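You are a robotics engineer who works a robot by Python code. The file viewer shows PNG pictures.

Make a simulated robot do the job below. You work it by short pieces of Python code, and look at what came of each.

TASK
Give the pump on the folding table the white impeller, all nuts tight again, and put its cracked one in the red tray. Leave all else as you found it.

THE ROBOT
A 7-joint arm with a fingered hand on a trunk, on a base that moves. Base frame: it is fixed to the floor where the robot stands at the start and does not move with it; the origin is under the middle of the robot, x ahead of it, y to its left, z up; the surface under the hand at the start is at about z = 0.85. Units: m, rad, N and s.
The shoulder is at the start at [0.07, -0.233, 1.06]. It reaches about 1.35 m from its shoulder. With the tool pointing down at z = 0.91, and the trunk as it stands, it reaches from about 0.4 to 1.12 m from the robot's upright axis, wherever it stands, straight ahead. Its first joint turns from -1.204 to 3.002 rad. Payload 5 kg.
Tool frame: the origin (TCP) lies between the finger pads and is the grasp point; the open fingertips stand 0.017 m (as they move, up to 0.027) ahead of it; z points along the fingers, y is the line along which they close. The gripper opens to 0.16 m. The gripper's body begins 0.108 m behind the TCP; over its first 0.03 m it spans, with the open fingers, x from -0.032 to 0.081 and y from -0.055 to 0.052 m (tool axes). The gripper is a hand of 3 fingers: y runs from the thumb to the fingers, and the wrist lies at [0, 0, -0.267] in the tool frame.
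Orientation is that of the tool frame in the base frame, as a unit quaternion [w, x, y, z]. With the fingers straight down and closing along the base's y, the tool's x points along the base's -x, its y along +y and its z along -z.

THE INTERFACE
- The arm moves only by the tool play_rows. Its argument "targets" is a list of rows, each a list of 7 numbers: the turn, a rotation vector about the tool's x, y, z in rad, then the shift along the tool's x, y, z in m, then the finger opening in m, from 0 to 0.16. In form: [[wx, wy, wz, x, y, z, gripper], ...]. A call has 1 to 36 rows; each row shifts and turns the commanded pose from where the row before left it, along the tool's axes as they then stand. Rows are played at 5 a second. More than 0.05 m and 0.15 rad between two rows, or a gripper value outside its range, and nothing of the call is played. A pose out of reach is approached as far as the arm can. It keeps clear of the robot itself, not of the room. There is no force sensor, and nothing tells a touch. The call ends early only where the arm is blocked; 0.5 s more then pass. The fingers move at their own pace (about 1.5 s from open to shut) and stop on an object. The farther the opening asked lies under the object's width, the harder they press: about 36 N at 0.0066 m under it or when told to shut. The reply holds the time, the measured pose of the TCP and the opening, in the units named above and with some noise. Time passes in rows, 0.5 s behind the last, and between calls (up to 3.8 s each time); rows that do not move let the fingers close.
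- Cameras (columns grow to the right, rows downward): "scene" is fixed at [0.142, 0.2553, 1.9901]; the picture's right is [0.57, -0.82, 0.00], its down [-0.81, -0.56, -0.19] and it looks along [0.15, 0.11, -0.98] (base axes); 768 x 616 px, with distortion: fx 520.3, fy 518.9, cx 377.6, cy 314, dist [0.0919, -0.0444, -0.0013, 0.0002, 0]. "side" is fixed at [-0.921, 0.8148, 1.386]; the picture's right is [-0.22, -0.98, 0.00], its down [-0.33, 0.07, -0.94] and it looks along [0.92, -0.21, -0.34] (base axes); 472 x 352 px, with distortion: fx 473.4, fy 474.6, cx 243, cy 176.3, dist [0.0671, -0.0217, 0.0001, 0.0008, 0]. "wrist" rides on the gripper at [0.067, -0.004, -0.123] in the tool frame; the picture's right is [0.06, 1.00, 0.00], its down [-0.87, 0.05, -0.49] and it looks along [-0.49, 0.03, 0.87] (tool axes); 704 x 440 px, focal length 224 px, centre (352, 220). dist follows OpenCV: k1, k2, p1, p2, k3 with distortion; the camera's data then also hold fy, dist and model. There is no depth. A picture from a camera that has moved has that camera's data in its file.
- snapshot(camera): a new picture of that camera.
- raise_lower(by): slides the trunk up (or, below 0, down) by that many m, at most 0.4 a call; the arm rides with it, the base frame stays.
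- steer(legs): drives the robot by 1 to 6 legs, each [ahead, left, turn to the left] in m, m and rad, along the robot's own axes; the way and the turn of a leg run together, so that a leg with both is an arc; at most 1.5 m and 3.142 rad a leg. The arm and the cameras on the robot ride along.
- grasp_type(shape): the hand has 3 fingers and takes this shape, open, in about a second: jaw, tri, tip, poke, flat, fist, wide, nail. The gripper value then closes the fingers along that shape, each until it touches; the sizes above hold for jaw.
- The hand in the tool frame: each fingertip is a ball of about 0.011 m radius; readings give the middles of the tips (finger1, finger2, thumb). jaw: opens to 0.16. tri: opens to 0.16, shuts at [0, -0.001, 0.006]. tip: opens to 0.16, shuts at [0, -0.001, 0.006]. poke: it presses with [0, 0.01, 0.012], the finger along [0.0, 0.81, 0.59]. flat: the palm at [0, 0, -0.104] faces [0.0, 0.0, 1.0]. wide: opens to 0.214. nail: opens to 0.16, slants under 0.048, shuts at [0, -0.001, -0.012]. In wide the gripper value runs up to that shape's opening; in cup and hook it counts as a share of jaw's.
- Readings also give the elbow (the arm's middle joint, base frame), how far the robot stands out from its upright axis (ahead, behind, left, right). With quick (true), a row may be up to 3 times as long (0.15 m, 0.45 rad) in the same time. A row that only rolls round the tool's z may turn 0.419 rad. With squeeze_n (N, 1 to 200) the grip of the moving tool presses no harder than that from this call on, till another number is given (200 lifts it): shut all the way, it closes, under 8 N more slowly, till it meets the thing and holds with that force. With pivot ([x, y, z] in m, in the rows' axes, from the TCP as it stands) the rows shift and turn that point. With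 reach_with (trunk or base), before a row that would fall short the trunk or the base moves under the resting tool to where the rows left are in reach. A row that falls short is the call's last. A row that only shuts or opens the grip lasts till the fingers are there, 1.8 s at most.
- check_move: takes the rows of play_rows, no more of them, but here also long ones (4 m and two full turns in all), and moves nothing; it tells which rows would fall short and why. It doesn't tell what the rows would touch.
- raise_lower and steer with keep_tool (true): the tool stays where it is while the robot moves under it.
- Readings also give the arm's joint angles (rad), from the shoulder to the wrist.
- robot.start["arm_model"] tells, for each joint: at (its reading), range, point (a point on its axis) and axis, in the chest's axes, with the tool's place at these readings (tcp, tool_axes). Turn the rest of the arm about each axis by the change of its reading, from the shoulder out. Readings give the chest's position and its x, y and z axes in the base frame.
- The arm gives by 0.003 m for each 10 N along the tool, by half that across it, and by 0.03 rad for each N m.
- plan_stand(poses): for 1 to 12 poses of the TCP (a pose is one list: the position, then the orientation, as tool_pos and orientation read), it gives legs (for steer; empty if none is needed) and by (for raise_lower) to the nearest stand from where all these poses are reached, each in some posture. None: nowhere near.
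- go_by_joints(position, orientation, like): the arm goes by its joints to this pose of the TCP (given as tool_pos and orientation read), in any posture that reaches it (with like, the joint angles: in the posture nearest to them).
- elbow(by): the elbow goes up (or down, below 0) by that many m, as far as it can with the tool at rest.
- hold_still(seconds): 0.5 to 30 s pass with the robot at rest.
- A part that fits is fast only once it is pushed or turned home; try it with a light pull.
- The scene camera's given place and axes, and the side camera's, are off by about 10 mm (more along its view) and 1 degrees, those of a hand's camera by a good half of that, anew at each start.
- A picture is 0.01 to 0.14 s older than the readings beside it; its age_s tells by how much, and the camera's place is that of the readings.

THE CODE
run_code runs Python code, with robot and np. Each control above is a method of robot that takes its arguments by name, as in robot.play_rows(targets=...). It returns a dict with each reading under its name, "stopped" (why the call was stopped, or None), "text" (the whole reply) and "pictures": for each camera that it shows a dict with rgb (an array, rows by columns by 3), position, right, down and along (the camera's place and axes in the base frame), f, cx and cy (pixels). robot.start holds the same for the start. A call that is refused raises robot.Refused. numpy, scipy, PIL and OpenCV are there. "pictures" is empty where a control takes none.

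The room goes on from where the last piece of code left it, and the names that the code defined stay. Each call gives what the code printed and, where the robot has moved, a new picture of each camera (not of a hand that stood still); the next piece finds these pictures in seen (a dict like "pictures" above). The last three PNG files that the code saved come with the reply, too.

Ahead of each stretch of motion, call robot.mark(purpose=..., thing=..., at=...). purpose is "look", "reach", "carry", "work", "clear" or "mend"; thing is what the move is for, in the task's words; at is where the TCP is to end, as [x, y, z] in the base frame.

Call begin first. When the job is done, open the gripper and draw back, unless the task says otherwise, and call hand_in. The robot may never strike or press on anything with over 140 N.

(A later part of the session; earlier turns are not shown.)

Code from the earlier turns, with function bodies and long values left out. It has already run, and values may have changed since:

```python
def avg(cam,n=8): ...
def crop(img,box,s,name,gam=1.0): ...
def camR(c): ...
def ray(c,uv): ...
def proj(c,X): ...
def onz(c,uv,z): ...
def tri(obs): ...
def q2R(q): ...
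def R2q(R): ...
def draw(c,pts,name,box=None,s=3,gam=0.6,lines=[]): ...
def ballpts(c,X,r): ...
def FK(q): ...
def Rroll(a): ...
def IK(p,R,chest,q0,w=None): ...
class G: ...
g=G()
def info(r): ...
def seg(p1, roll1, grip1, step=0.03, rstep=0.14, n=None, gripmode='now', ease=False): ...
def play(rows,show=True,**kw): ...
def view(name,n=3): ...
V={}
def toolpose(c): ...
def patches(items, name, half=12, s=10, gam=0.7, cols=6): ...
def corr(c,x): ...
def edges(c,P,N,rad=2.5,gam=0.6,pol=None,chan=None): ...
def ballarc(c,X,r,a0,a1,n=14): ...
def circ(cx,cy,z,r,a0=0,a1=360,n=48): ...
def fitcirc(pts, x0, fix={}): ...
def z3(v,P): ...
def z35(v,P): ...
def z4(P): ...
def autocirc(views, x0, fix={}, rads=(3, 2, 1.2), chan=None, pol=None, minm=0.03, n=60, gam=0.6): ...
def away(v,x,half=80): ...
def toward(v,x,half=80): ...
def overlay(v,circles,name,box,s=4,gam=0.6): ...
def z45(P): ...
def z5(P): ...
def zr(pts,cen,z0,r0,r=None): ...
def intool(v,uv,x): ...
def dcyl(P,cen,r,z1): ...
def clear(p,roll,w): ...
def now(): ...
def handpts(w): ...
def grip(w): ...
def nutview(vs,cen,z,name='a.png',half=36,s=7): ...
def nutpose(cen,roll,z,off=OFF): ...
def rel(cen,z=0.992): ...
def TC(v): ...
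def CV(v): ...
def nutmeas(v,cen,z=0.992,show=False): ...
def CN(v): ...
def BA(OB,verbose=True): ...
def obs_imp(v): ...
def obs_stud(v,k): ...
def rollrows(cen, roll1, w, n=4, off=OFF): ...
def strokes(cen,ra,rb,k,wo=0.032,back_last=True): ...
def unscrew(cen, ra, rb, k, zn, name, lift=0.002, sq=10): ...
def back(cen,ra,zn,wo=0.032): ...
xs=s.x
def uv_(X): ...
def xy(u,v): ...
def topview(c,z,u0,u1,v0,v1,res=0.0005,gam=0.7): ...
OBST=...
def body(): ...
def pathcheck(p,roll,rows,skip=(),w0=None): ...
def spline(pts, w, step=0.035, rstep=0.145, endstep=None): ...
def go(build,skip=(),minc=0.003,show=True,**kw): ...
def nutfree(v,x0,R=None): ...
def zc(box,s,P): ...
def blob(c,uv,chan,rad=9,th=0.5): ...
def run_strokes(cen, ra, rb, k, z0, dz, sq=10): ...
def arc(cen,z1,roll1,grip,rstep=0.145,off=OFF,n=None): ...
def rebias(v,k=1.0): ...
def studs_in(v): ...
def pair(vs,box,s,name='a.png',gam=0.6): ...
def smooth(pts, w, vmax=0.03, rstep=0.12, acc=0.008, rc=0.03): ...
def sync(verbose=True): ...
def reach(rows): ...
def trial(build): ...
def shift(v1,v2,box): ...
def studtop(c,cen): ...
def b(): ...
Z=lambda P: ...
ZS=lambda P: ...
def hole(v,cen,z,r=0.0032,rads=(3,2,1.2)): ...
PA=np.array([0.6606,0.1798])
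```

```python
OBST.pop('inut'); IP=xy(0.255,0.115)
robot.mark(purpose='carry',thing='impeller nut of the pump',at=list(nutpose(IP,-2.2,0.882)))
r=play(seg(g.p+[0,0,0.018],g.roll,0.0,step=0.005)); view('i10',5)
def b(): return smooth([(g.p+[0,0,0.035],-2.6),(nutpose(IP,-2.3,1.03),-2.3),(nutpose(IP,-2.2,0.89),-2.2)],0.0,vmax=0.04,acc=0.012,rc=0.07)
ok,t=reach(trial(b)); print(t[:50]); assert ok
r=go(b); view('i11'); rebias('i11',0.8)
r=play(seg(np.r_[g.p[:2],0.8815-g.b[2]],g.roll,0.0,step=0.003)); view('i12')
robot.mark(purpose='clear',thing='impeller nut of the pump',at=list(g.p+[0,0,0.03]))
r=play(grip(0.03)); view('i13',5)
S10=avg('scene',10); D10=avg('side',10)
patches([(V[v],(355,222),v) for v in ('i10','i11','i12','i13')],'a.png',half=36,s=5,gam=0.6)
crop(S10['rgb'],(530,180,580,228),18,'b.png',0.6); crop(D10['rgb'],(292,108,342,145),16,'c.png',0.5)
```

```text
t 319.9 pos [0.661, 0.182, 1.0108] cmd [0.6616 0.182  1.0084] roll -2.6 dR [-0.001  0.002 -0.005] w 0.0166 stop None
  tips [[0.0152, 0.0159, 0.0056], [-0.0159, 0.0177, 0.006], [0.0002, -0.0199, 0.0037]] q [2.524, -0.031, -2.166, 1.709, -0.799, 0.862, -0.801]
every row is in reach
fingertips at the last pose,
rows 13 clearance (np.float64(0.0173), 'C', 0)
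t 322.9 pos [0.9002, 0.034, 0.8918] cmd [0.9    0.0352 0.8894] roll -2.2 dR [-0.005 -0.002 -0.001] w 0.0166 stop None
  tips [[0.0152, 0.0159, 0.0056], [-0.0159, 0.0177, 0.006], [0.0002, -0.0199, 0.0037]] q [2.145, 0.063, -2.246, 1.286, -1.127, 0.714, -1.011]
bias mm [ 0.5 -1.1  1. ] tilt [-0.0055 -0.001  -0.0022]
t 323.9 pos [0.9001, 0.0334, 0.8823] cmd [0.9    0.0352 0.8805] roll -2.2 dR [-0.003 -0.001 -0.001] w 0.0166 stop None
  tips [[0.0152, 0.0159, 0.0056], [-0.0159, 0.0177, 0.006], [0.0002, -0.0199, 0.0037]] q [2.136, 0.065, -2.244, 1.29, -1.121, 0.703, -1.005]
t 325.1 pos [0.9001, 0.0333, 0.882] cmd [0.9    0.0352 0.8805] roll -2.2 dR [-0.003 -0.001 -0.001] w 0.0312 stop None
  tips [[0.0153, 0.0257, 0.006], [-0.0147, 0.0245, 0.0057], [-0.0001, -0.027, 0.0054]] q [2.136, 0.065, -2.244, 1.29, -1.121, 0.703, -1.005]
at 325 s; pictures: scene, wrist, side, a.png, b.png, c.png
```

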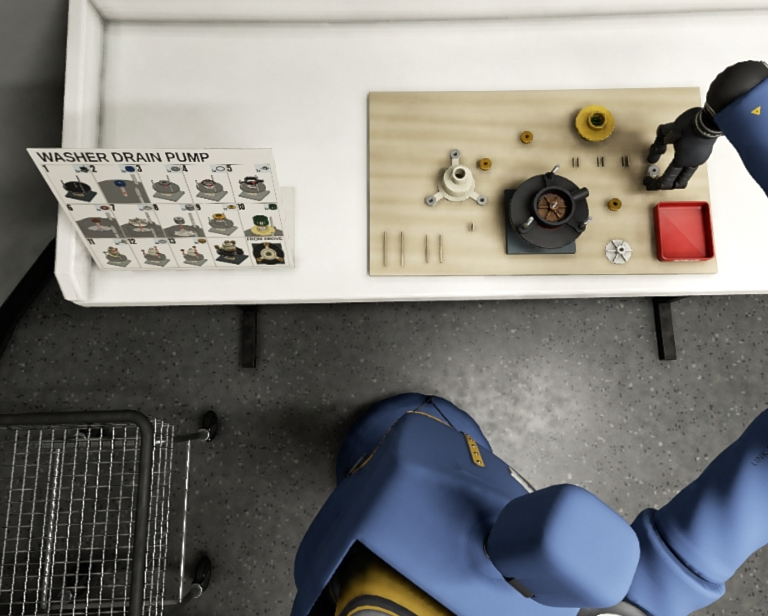

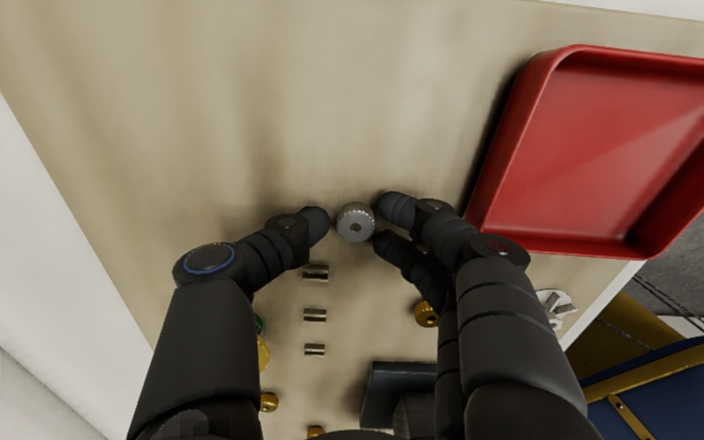

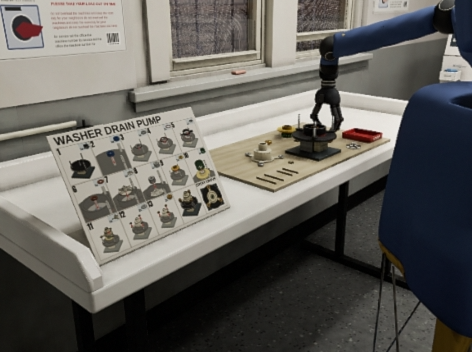

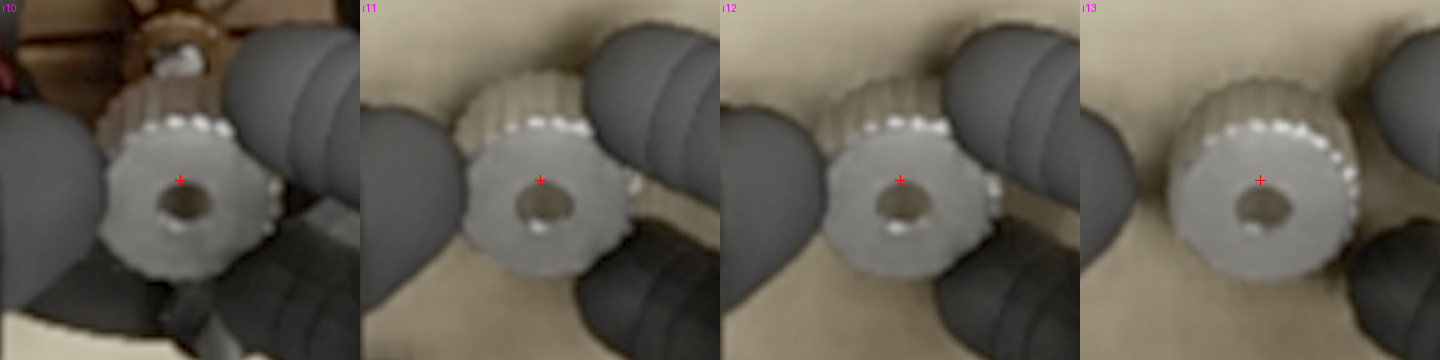

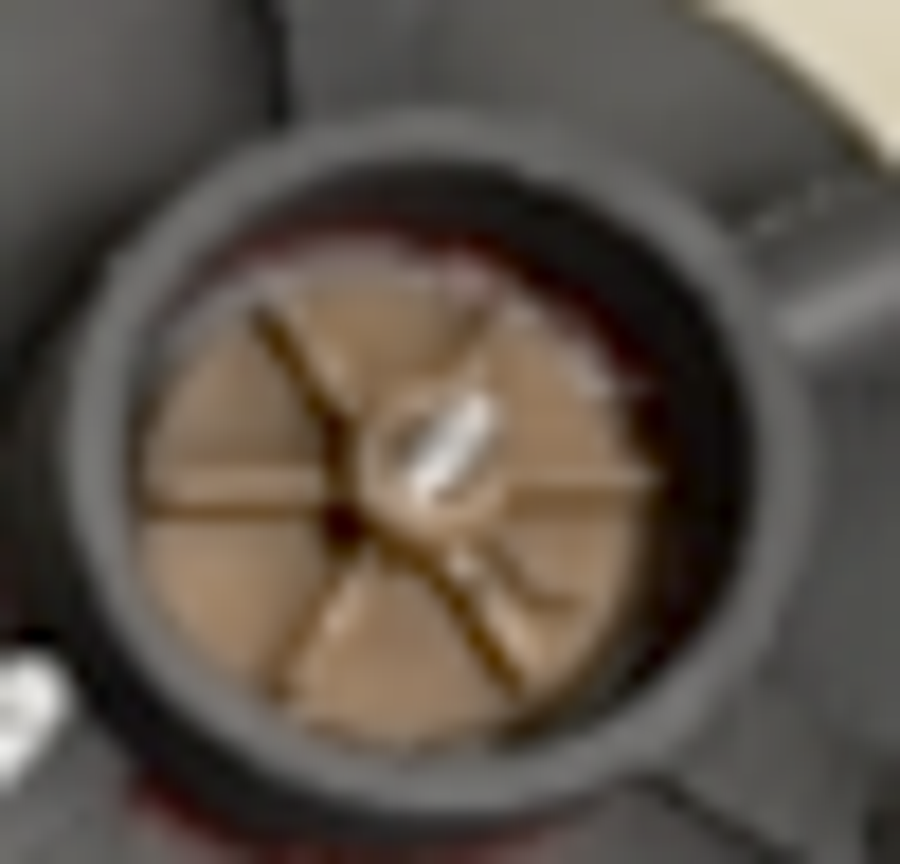

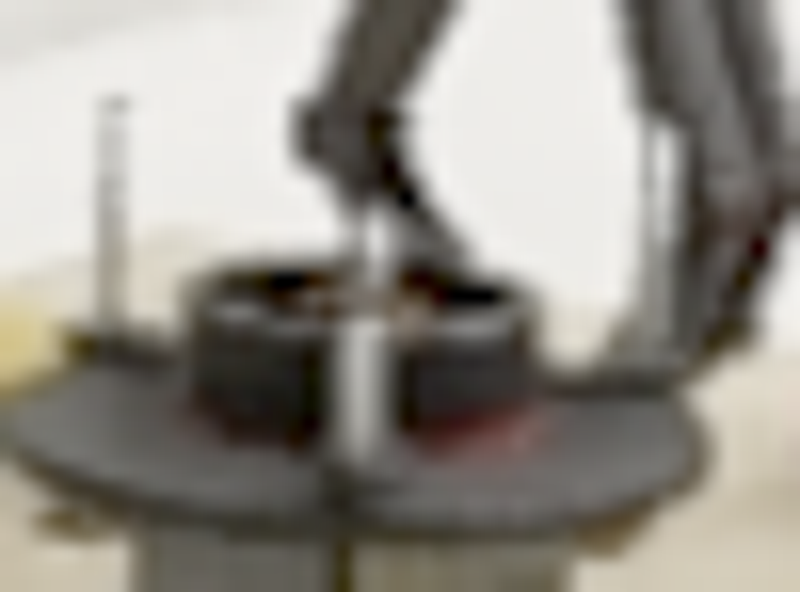

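```python
x,d=hole('i13',IP,0.8767); IP=x[:2]
def intool(v,uv,x):
    c=CV(v); p,R=TC(v); o,d=ray(c,uv); o=R.T@(o-p); d=R.T@d; return o+d*(x-o[0])/d[0]
# distal knuckle of finger 1 for two grips
print(V['c6']['read']['fingertips'][0],intool('c6',(300+915/9,170+292/9),0.025),V['c9']['read']['fingertips'][0],intool('c15',(290+795/6,150+318/6),0.025))
# lowest TCP at which a finger on the hub (x=15, y=9) still clears the housing's inner edge (r=35, z=0.965)
for rr in (0.009,0.011):
    t=np.linspace(0,2*np.pi,360); ring=np.c_[0.035*np.cos(t),0.035*np.sin(t),np.zeros(360)]
    for h in np.arange(0,0.02,0.0005):
        a=np.array([0.015,0.009,h]); b=a+[0,0.025,0.009]; P=a+np.linspace(0,1,30)[:,None]*(b-a)
        if np.linalg.norm(P[:,None]-ring[None],axis=2).min()>rr: print(rr,'tip middle above hub top by',round(0.965+h-0.9625,4)); break
SC10=corr(S10,xs); e=onz(SC10,(525+860/14,175+225/14),0.955); print('pipe dir',np.degrees(np.arctan2(*(e[:2]-PA)[::-1])))
e=onz(CV('i9'),(361,90),0.96); print('pipe dir',np.degrees(np.arctan2(*(e[:2]-PA)[::-1])),np.linalg.norm(e[:2]-PA))
HP=xy(0.275,0.228); print(HP)
print(robot.plan_stand(poses=[[*HP,0.886,*R2q(Rroll(-0.45))],[*HP,1.05,*R2q(Rroll(-0.45))]])['text'])
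```

```text
i13 hole [0.8984 0.0329 0.8767 0.0035] 0.34 in tool [-0.2  2.   4.6]
[0.0146, 0.0042, 0.0037] [ 0.025   0.0264 -0.0064] [0.0146, 0.0173, 0.0058] [ 0.025   0.0386 -0.0054]
0.009 tip middle above hub top by 0.0045
0.011 tip middle above hub top by 0.0065
pipe dir -30.22784623713702
pipe dir -29.380371615067904 0.0792558695247186
[1.0029 0.0807]
legs: [[0.15, 0.075, 0.0]]
by: 0.0
at 325 s; pictures: scene, wrist, side
```

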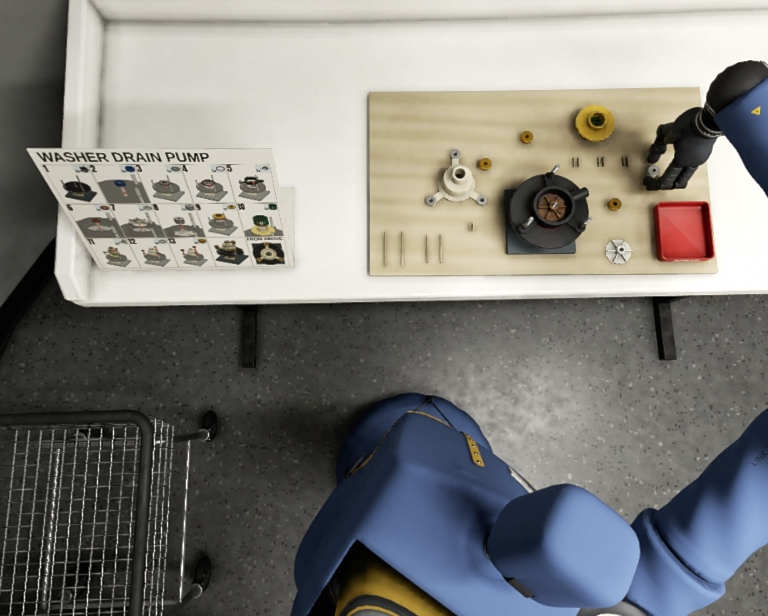

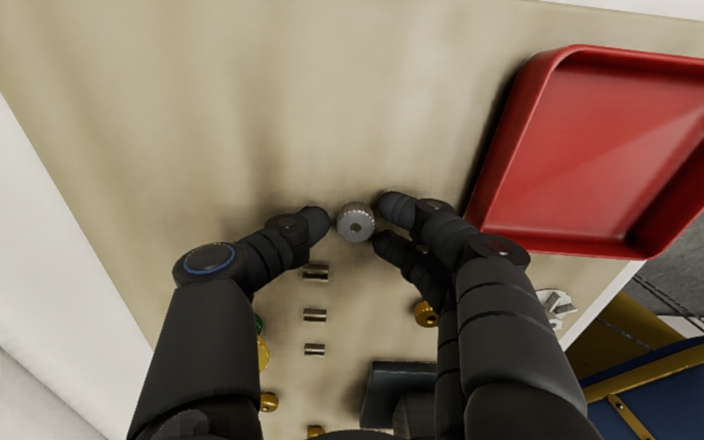

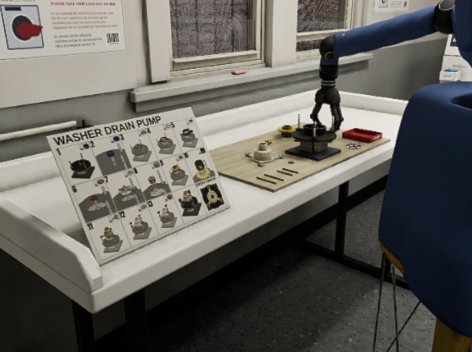

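```python
RH=-0.47
for uvv in ((0.287,0.2),(0.295,0.19)):
    HP=xy(*uvv)
    rows=trial(lambda: seg(np.r_[g.p[:2],1.04],-1.4,0.03,step=0.2,rstep=2)+seg(nutpose(HP,RH,1.04),RH,0.03,step=0.2,rstep=2)+seg(nutpose(HP,RH,0.885),RH,0.03,step=0.05))
    print(uvv,HP,reach(rows)[1][:260])
OBST['hous']=(PA,0.041,0.965); OBST['shaft']=(PA,0.003,0.979); OBST['inut']=(IP,0.013,0.877)
for rr in (0.05,0.06,0.07): OBST['pipe%g'%rr]=(PA+rr*np.array([np.cos(np.radians(-30)),np.sin(np.radians(-30))]),0.0095,0.960)
OBST.pop('pipe')
robot.mark(purpose='reach',thing='housing of the pump',at=list(nutpose(PA,RH,0.964,0.0007)))
g.b=np.array([0,-0.0007,0.0012])
def b(): return seg(g.p+[0,0,0.012],g.roll,0.03,n=1)+smooth([(g.p+[0,0,0.03],-2.1),(np.r_[xy(0.19,0.085),1.03],-1.4),(nutpose(PA,RH,1.05,0.0007),RH),(nutpose(PA,RH,1.02,0.0007),RH)],0.094,vmax=0.04,acc=0.02,rstep=0.14,rc=0.06)
ok,t=reach(trial(b)); print(t[:50]); assert ok
r=go(b,skip=('inut',)); view('h0',6); rebias('h0',0.8)
crop(V['h0']['rgb'],(300,140,410,245),10,'a.png',0.55)
```

```text
(0.287, 0.2) [0.9866 0.055 ] would fall short: row 2 (row 2: joint 3, 5 at its end (1 is at the shoulder); short by 0.012 m and 0.105 rad; another posture of the arm reaches the last pose; with reach_with the robot looks for a place from which the rows are in reach)
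fingertips at the last
(0.295, 0.19) [0.9828 0.0428] would fall short: row 2 (row 2: joint 3, 5 at its end (1 is at the shoulder); short by 0.007 m and 0.07 rad; another posture of the arm reaches the last pose; with reach_with the robot looks for a place from which the rows are in reach)
fingertips at the last 
every row is in reach
fingertips at the last pose,
rows 16 clearance (np.float64(0.0216), 'B', 15)
t 328.8 pos [0.661, 0.18, 1.0221] cmd [0.6609 0.1799 1.0188] roll -0.47 dR [ 0.002 -0.001 -0.004] w 0.0925 stop None
  tips [[0.0149, 0.0564, 0.0073], [-0.016, 0.057, 0.0062], [-0.0007, -0.0587, 0.0048]] q [2.358, 0.045, -1.916, 1.663, -1.183, 0.749, 1.164]
bias mm [ 0.  -0.2  2.2] tilt [ 0.002  -0.0001 -0.0044]
at 329 s; pictures: scene, wrist, side, a.png
```

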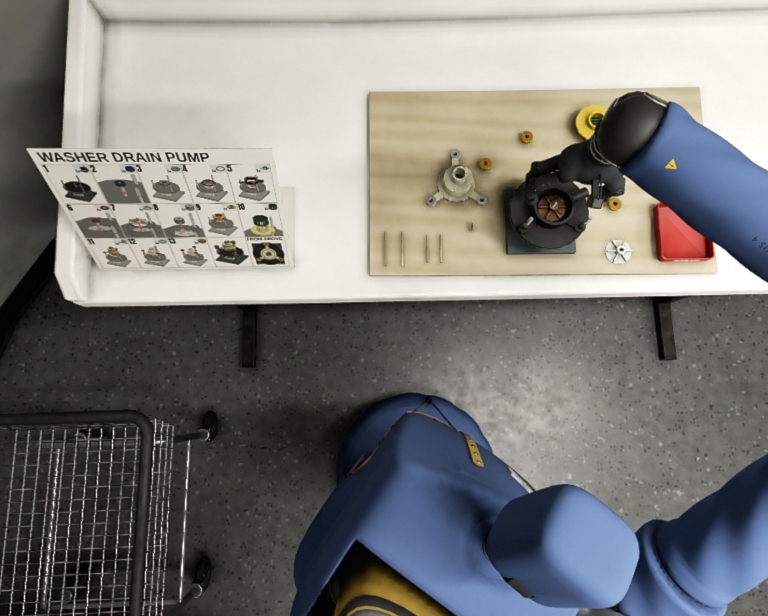

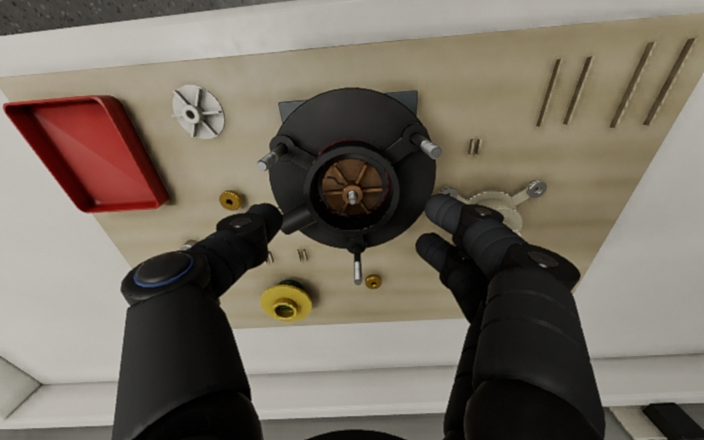

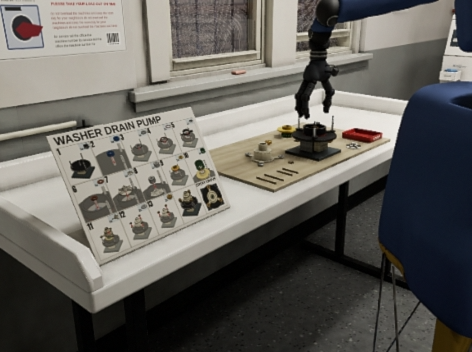

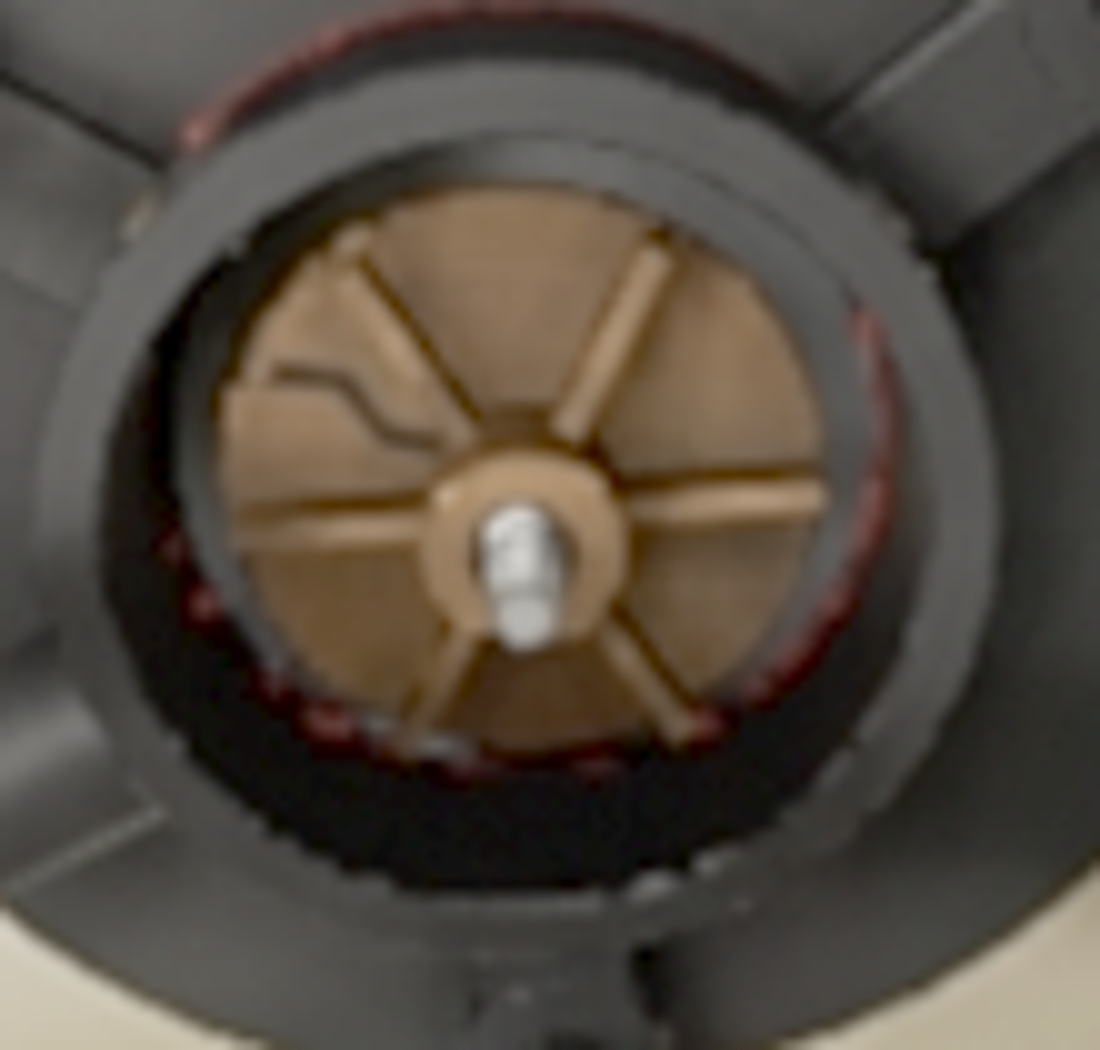

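```python
PA=np.array([0.6605,0.1795])
r=go(lambda: smooth([(nutpose(PA,RH,0.9645,0.0007),RH)],0.092,vmax=0.014,acc=0.006),minc=0.0005); view('h1',6); rebias('h1',0.5)
robot.mark(purpose='carry',thing='housing of the pump',at=list(nutpose(xy(0.287,0.2),RH,0.888,0.0007)))
r=play(grip(0.0),squeeze_n=11); view('h2',4)
r=play(seg(g.p+[0,0,0.007],g.roll,0.0,step=0.002)); view('h3',5)
pair(['h2','h3'],(215,115,490,320),2.8,gam=0.5)
```

```text
rows 6 clearance (np.float64(0.006), 'hous', 5)
t 330.4 pos [0.6624, 0.1799, 0.9637] cmd [0.6608 0.1791 0.9623] roll -0.47 dR [ 0.004 -0.001 -0.002] w 0.0925 stop None
  tips [[0.0149, 0.0564, 0.0073], [-0.0152, 0.0556, 0.0057], [0.0002, -0.0573, 0.0046]] q [2.293, 0.045, -1.934, 1.709, -1.14, 0.667, 1.21]
bias mm [0.6 0.3 1.3] tilt [ 0.0032  0.0001 -0.0022]
t 331.8 pos [0.6625, 0.1799, 0.9636] cmd [0.6608 0.1791 0.9623] roll -0.47 dR [ 0.004 -0.001 -0.002] w 0.0751 stop None
  tips [[0.0157, 0.0474, 0.0059], [-0.0152, 0.0473, 0.0066], [0.0004, -0.0501, 0.0058]] q [2.293, 0.047, -1.934, 1.709, -1.14, 0.667, 1.211]
t 332.9 pos [0.6612, 0.1794, 0.9694] cmd [0.6608 0.1791 0.9693] roll -0.47 dR [ 0.004  0.001 -0.004] w 0.0751 stop None
  tips [[0.0157, 0.0474, 0.0059], [-0.0152, 0.0473, 0.0066], [0.0004, -0.0501, 0.0058]] q [2.3, 0.049, -1.929, 1.707, -1.145, 0.674, 1.208]
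at 333 s; pictures: scene, wrist, side, a.png
```

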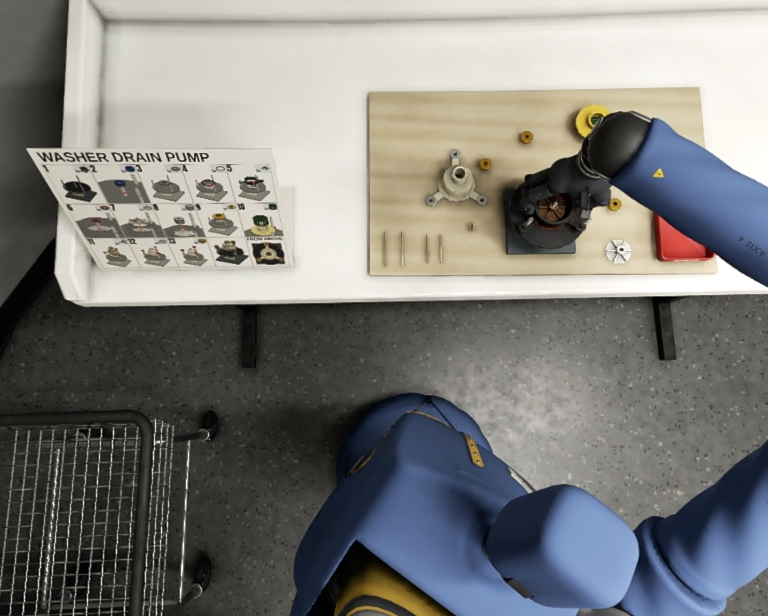

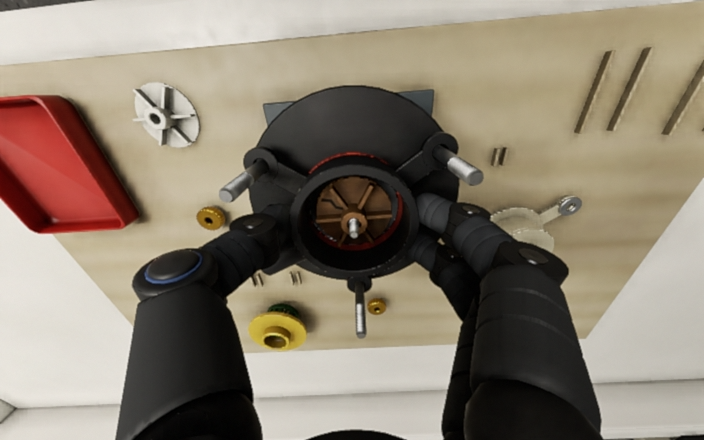

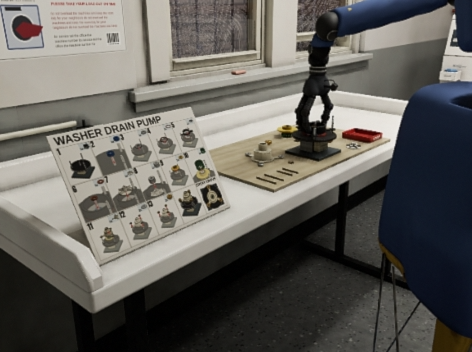

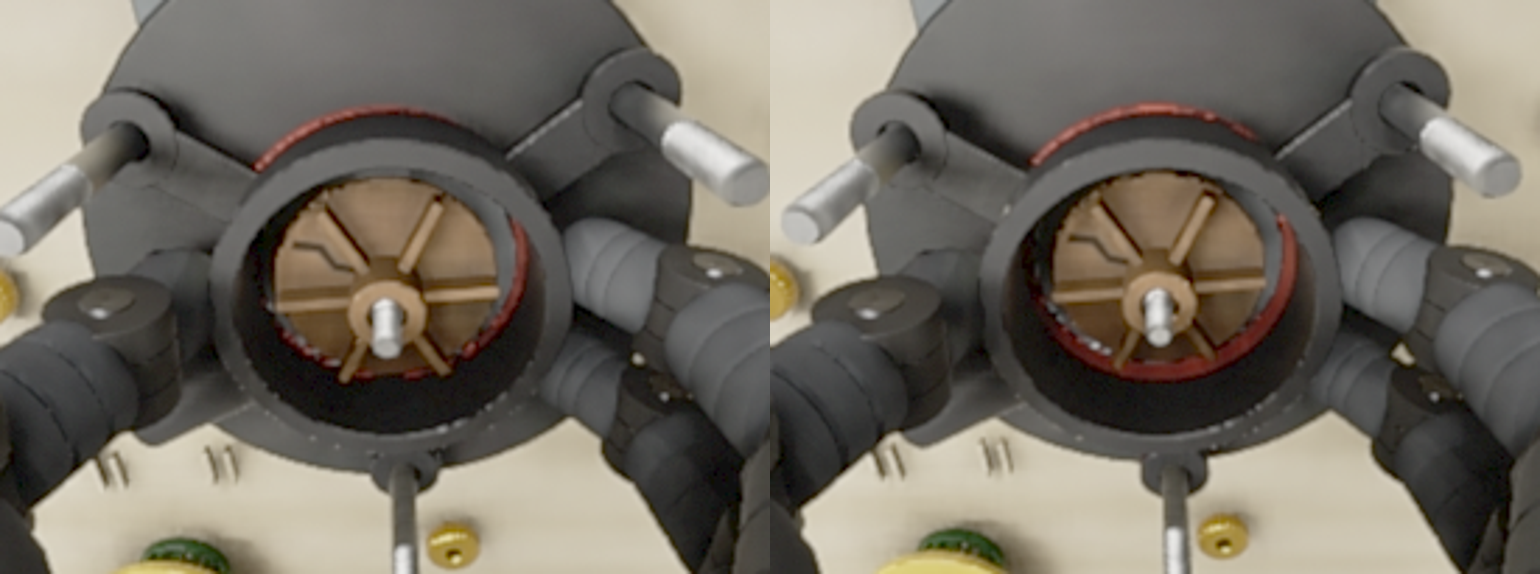

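```python
r=play(smooth([(g.p+[0,0,0.04],RH)],0.0,vmax=0.008,acc=0.003)); view('h4',4)
r=play(smooth([(g.p+[0,0,0.024],RH)],0.0,vmax=0.007,acc=0.003)); view('h5',5); rebias('h5',0.5)
pair(['h4','h5'],(215,115,490,320),2.8,gam=0.5)
for k in list(OBST):
    if k.startswith('pipe') or k=='hous': OBST.pop(k)
HP=xy(0.287,0.195)
def b(): return smooth([(g.p+[0,0,0.012],RH),(np.r_[xy(0.17,0.10),1.04],RH),(nutpose(HP,RH,0.965,0.0007),RH),(nutpose(HP,RH,0.895,0.0007),RH)],0.0,vmax=0.035,acc=0.01,rc=0.04)
print(reach(trial(b))[1][:250])
```

```text
t 334.8 pos [0.6599, 0.1792, 1.0119] cmd [0.6608 0.1791 1.0093] roll -0.47 dR [ 0.004  0.001 -0.004] w 0.0751 stop None
  tips [[0.0157, 0.0474, 0.0059], [-0.0152, 0.0473, 0.0066], [0.0004, -0.0501, 0.0058]] q [2.351, 0.049, -1.925, 1.676, -1.168, 0.738, 1.175]
t 336.5 pos [0.6631, 0.1786, 1.036] cmd [0.6608 0.1791 1.0333] roll -0.47 dR [ 0.002  0.    -0.002] w 0.0751 stop None
  tips [[0.0157, 0.0474, 0.0059], [-0.0152, 0.0473, 0.0066], [0.0004, -0.0501, 0.0058]] q [2.375, 0.044, -1.92, 1.648, -1.19, 0.773, 1.145]
bias mm [1.3 0.  1.7] tilt [ 0.0025  0.0005 -0.0028]
every row is in reach
fingertips at the last pose, as now bent (base frame): [[0.947, 0.087, 0.889], [0.973, 0.1, 0.889], [1.004, 0.006, 0.89]]
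at 336 s; pictures: scene, wrist, side, a.png
```

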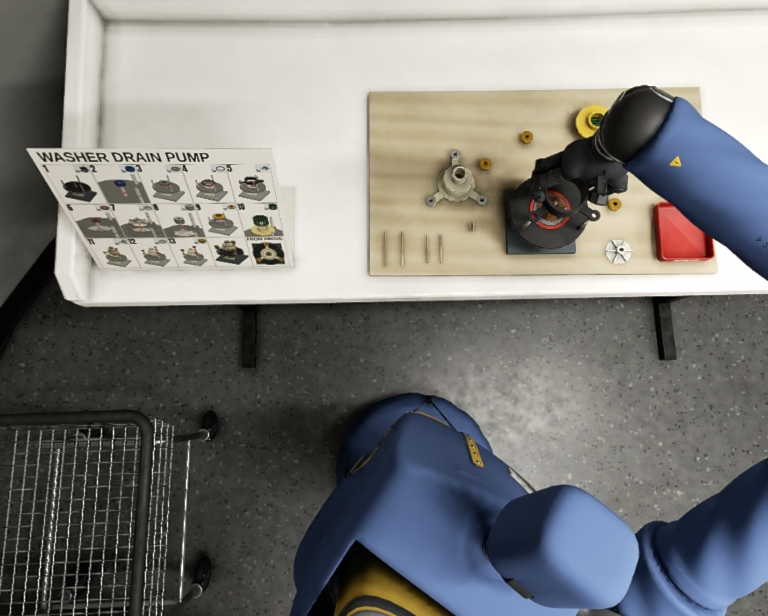

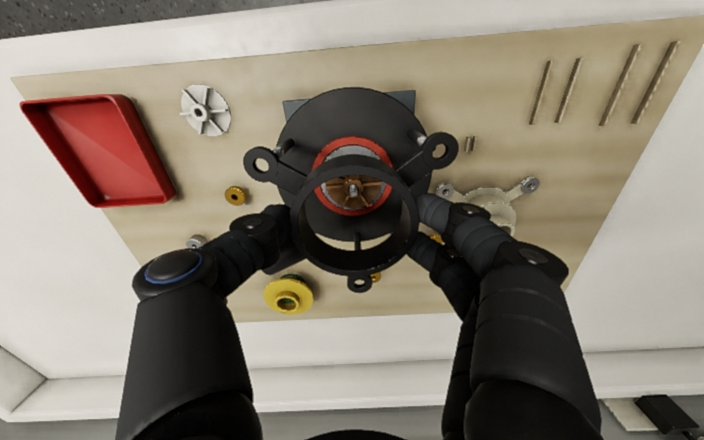

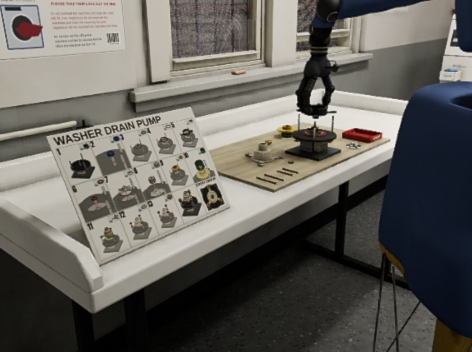

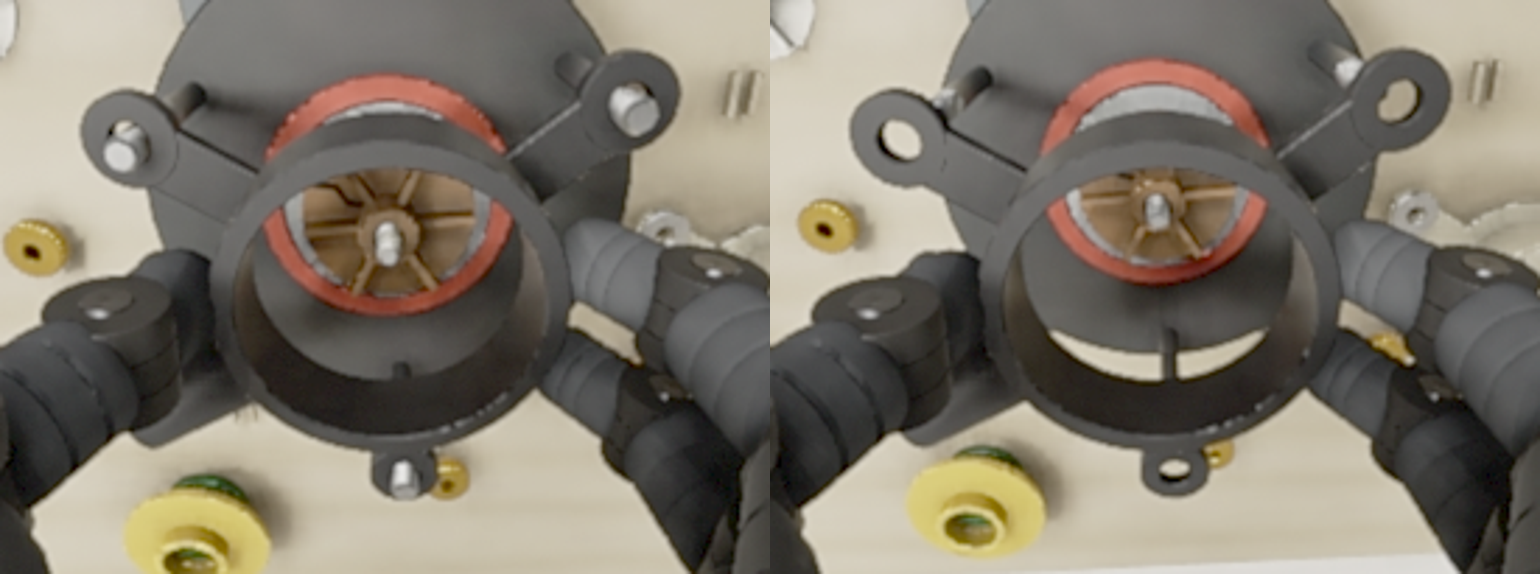

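```python
r=go(b); view('h6'); rebias('h6',0.8)
r=play(seg(np.r_[g.p[:2],0.885-g.b[2]],RH,0.0,step=0.003)); view('h7'); print(TC('h7')[0])
robot.mark(purpose='clear',thing='housing of the pump',at=list(g.p+[0,0,0.05]))
r=play(seg(g.p,g.roll,0.092,n=3,gripmode='ramp')); view('h8',5)
S11=avg('scene',10); D11=avg('side',10)
pair(['h7','h8'],(215,115,490,320),2.4,gam=0.6)
crop(S11['rgb'],(525,180,580,232),16,'b.png',0.7); crop(D11['rgb'],(292,108,342,145),16,'c.png',0.5)
```

```text
rows 16 clearance (np.float64(0.0404), 'B', 0)
t 340.2 pos [0.9828, 0.0519, 0.8961] cmd [0.9815 0.0515 0.8933] roll -0.47 dR [ 0.002  0.    -0.002] w 0.075 stop None
  tips [[0.0157, 0.0474, 0.0059], [-0.0152, 0.0473, 0.0066], [0.0004, -0.0501, 0.0058]] q [2.07, -0.101, -2.388, 0.916, -1.155, 0.904, 0.536]
bias mm [ 1.4 -0.1  2.3] tilt [ 0.0028  0.0014 -0.0018]
t 341.2 pos [0.9825, 0.0513, 0.8845] cmd [0.9815 0.0515 0.8827] roll -0.47 dR [ 0.002  0.    -0.002] w 0.075 stop None
  tips [[0.0157, 0.0474, 0.0059], [-0.0152, 0.0473, 0.0066], [0.0004, -0.0501, 0.0058]] q [2.059, -0.093, -2.375, 0.93, -1.15, 0.881, 0.546]
[0.9819 0.0515 0.8851]
t 342.8 pos [0.9821, 0.0512, 0.8844] cmd [0.9815 0.0515 0.8827] roll -0.47 dR [ 0.002  0.    -0.002] w 0.0914 stop None
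  tips [[0.015, 0.0557, 0.0063], [-0.0145, 0.0558, 0.0056], [0.0001, -0.058, 0.0048]] q [2.058, -0.093, -2.377, 0.929, -1.15, 0.881, 0.546]
at 343 s; pictures: scene, wrist, side, a.png, b.png, c.png
```

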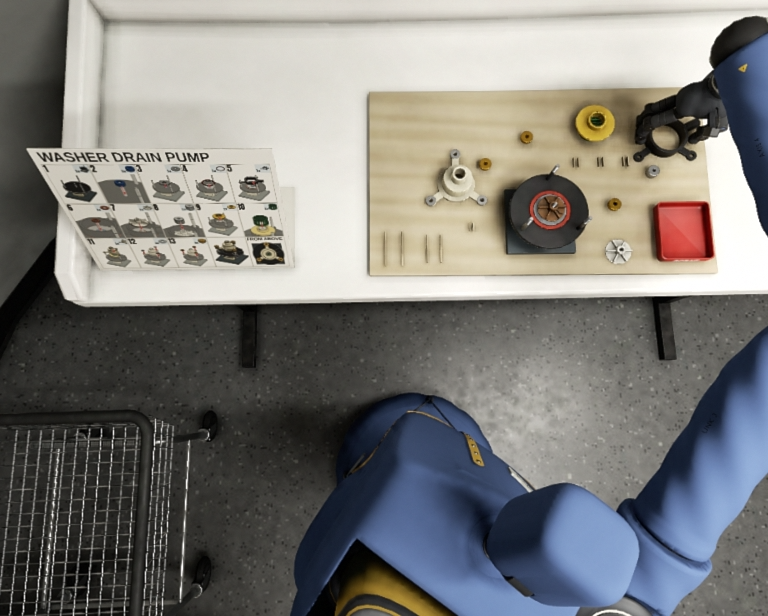

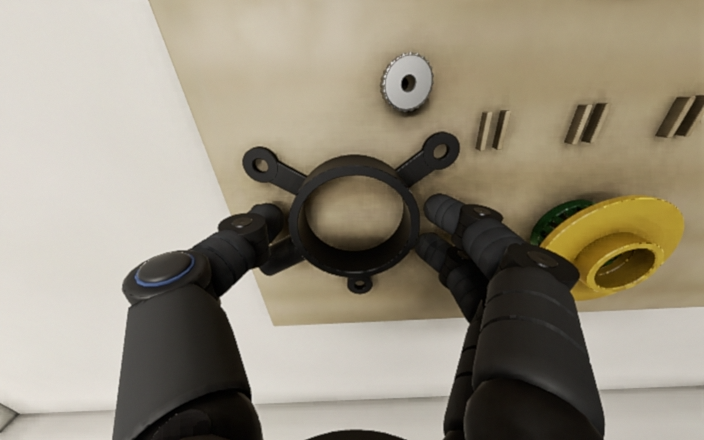

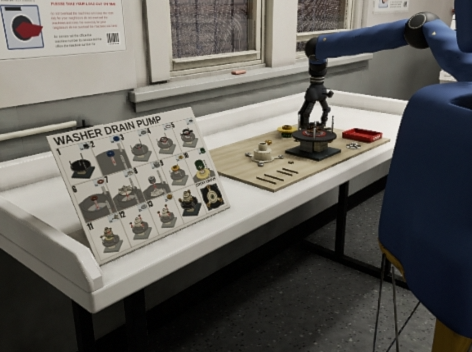

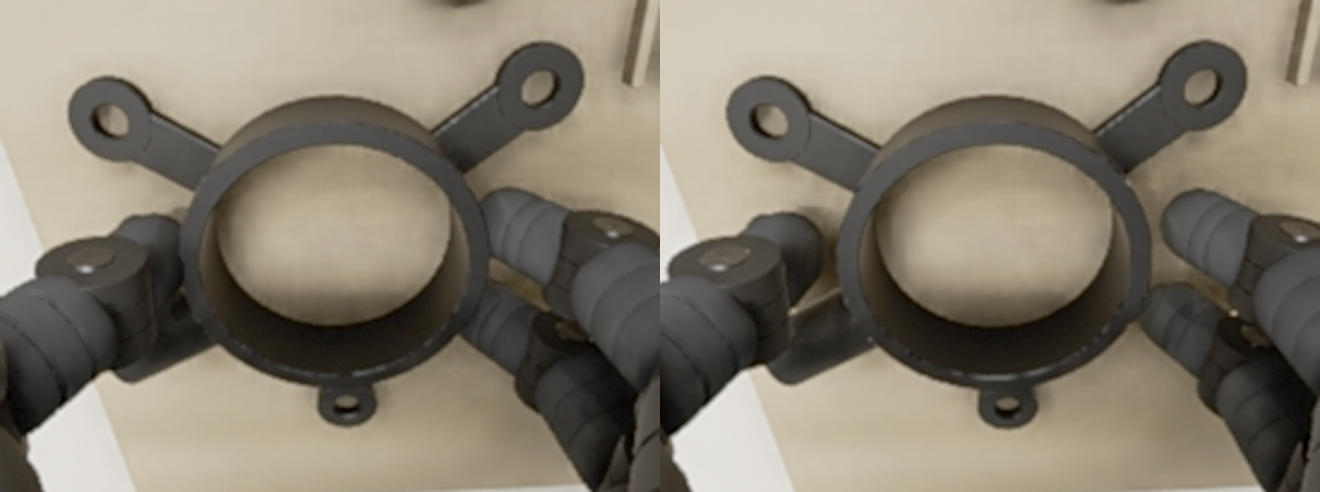

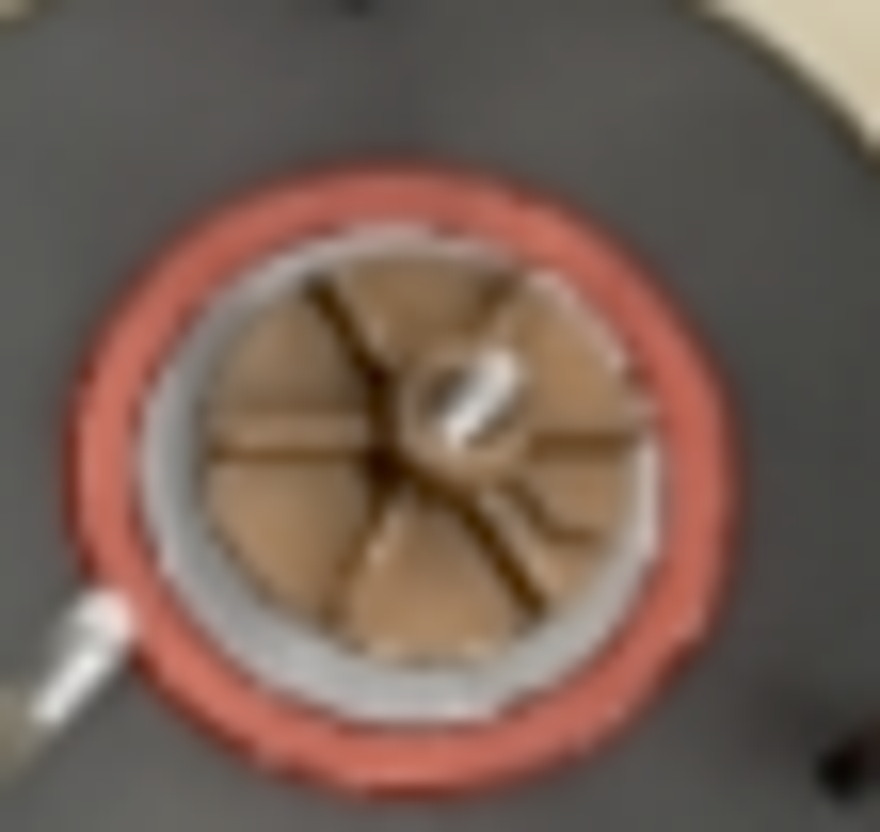

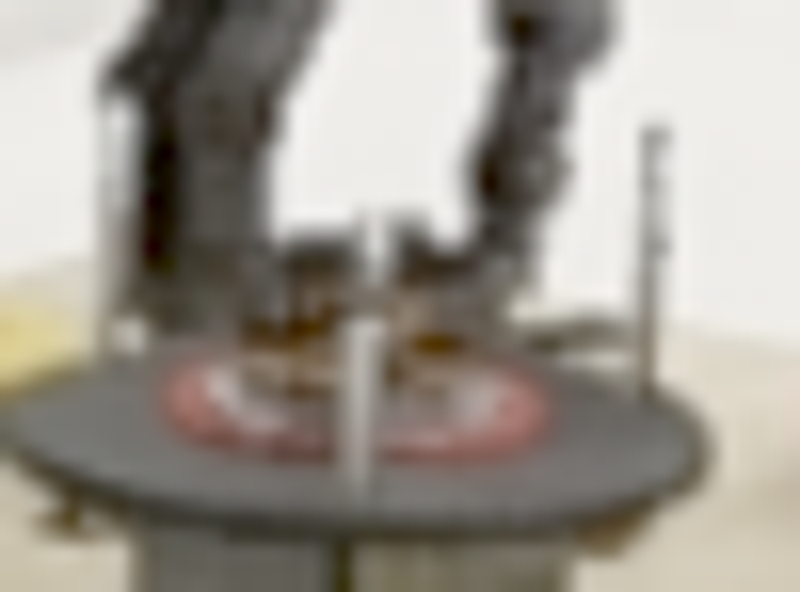

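```python
def impmodel(cen,zb,ang,hv=0.011,rv=0.0265,hd=0.004,hh=0.017):
    P=[circ(*cen,zb+hd,0.0272,n=50),circ(*cen,zb+hh,0.0088,n=20)]
    for k in range(6):
        a=ang+k*np.pi/3; r_=np.linspace(0.010,rv,7); P.append(np.c_[cen[0]+r_*np.cos(a),cen[1]+r_*np.sin(a),np.full(7,zb+hv)])
    return np.vstack(P)
NI=np.array([0.7002,-0.0002]); va=np.radians(-55.6)
it=[(CV(v),proj(CV(v),[*NI,0.87])[0],v,proj(CV(v),impmodel(NI,0.860,va))) for v in ('c15','i9','h1')]
it+=[(CV(v),proj(CV(v),[*PA,0.955])[0],v,proj(CV(v),impmodel(PA,0.9455,va))) for v in ('h0','h1','h4')]
patches(it,'a.png',half=45,s=5.0 and 5,cols=3,gam=0.7)
```

```text
at 343 s; pictures: a.png
```

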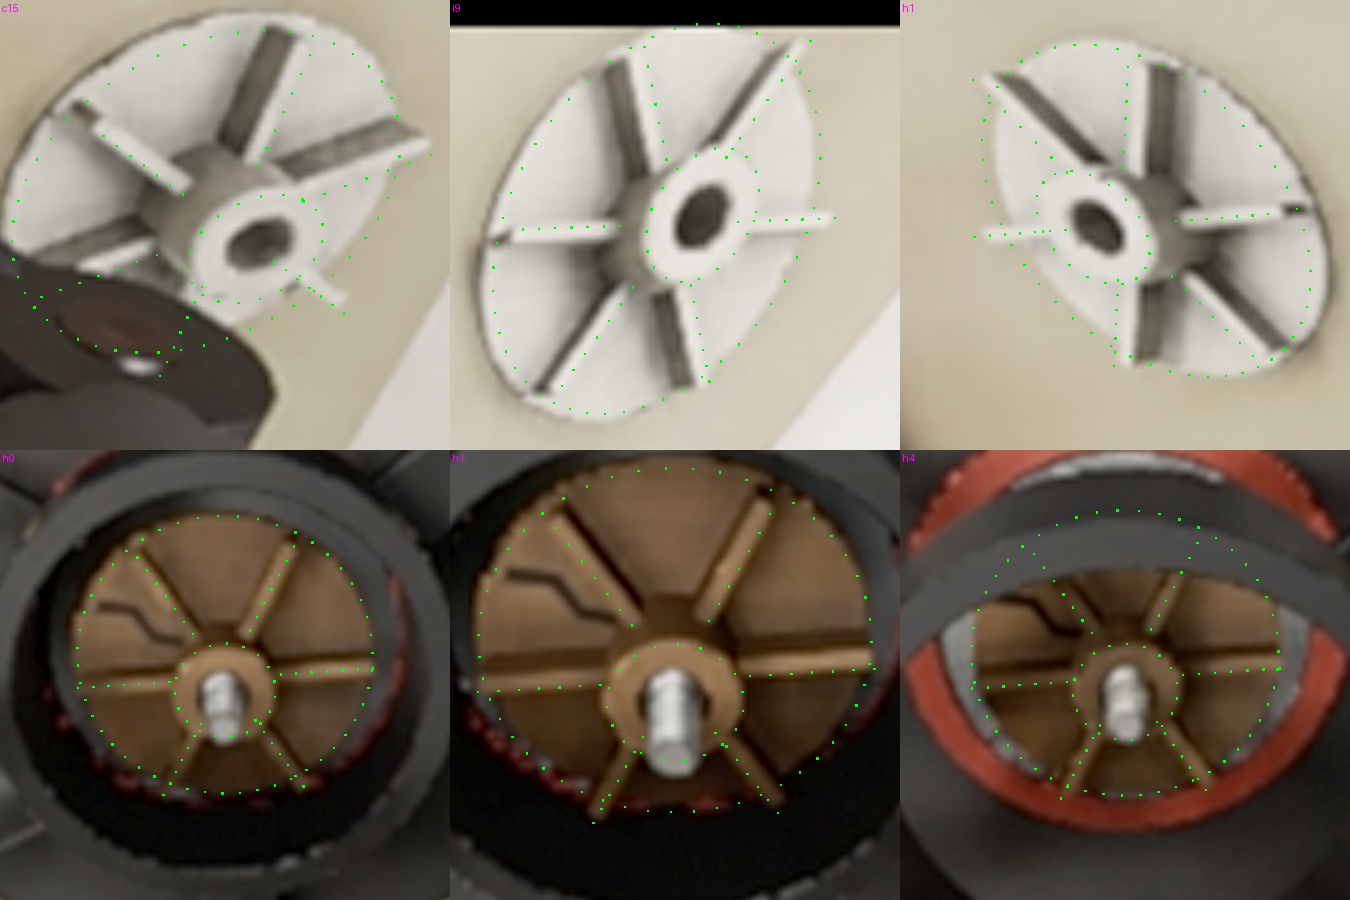

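```python
RI=np.radians(90-94.4); OI=-0.0055
OBST['hous']=(HP,0.041,0.889); OBST['gasket']=(PA,0.042,0.940)
robot.mark(purpose='reach',thing='cracked impeller',at=list(nutpose(PA,RI,0.965,OI)))
g.b=np.array([0.0008,-0.0002,0.0018])
def b(): return smooth([(g.p+[0,0,0.05],RH)],0.092,vmax=0.03,acc=0.02)[:2]
def b():
    rows=seg(g.p+[0,0,0.012],RH,0.092,n=1)+seg(g.p+[0,0,0.025],RH,0.092,n=1)
    return rows+smooth([(g.p+[-0.005,0,0.04],RH),(np.r_[xy(0.17,0.10),1.035],-0.3),(nutpose(PA,RI,1.04,OI),RI),(nutpose(PA,RI,0.995,OI),RI)],0.046,vmax=0.04,acc=0.018,rc=0.05)
ok,t=reach(trial(b)); print(t[:150]); assert ok
r=go(b); view('o0',5); rebias('o0',0.8)
r=go(lambda: smooth([(nutpose(PA,RI,0.9652,OI),RI)],0.046,vmax=0.009,acc=0.004),minc=0.0005); view('o1',5); rebias('o1',0.5)
patches([(CV(v),(355,215),v,proj(CV(v),impmodel(PA,0.946,va,hv=0.0095,hd=0.0025,hh=0.016))) for v in ('o0','o1')],'a.png',half=70,s=5,gam=0.6)
```

```text
every row is in reach
fingertips at the last pose, as now bent (base frame): [[0.641, 0.24, 0.989], [0.671, 0.242, 0.989], [0.664, 0.127, 0.991]]
rows 15 clearance (np.float64(0.0061), 'hous', 0)
t 346.3 pos [0.6597, 0.1854, 0.9959] cmd [0.6593 0.1852 0.9932] roll -0.077 dR [ 0.002  0.    -0.005] w 0.0457 stop None
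  tips [[0.0147, 0.0328, 0.0064], [-0.0151, 0.0347, 0.007], [0.0001, -0.0349, 0.0054]] q [2.314, 0.044, -1.897, 1.679, -1.192, 0.702, 1.576]
bias mm [-0.5 -0.1  2.4] tilt [ 0.0017 -0.0003 -0.0054]
rows 6 clearance (np.float64(-0.0001), 'C', 5)
Traceback (most recent call last):
  File "code76", line 12, in <module>
    r=go(lambda: smooth([(nutpose(PA,RI,0.9652,OI),RI)],0.046,vmax=0.009,acc=0.004),minc=0.0005); view('o1',5); rebias('o1',0.5)
  File "code37", line 39, in go
    g.p,g.roll,g.grip=p,a,w; g.R=Rroll(a); raise RuntimeError('too close')
                                           ^^^^^^^^^^^^^^^^^^^^^^^^^^^^^^^
RuntimeError: too close
at 346 s; pictures: scene, wrist, side
```

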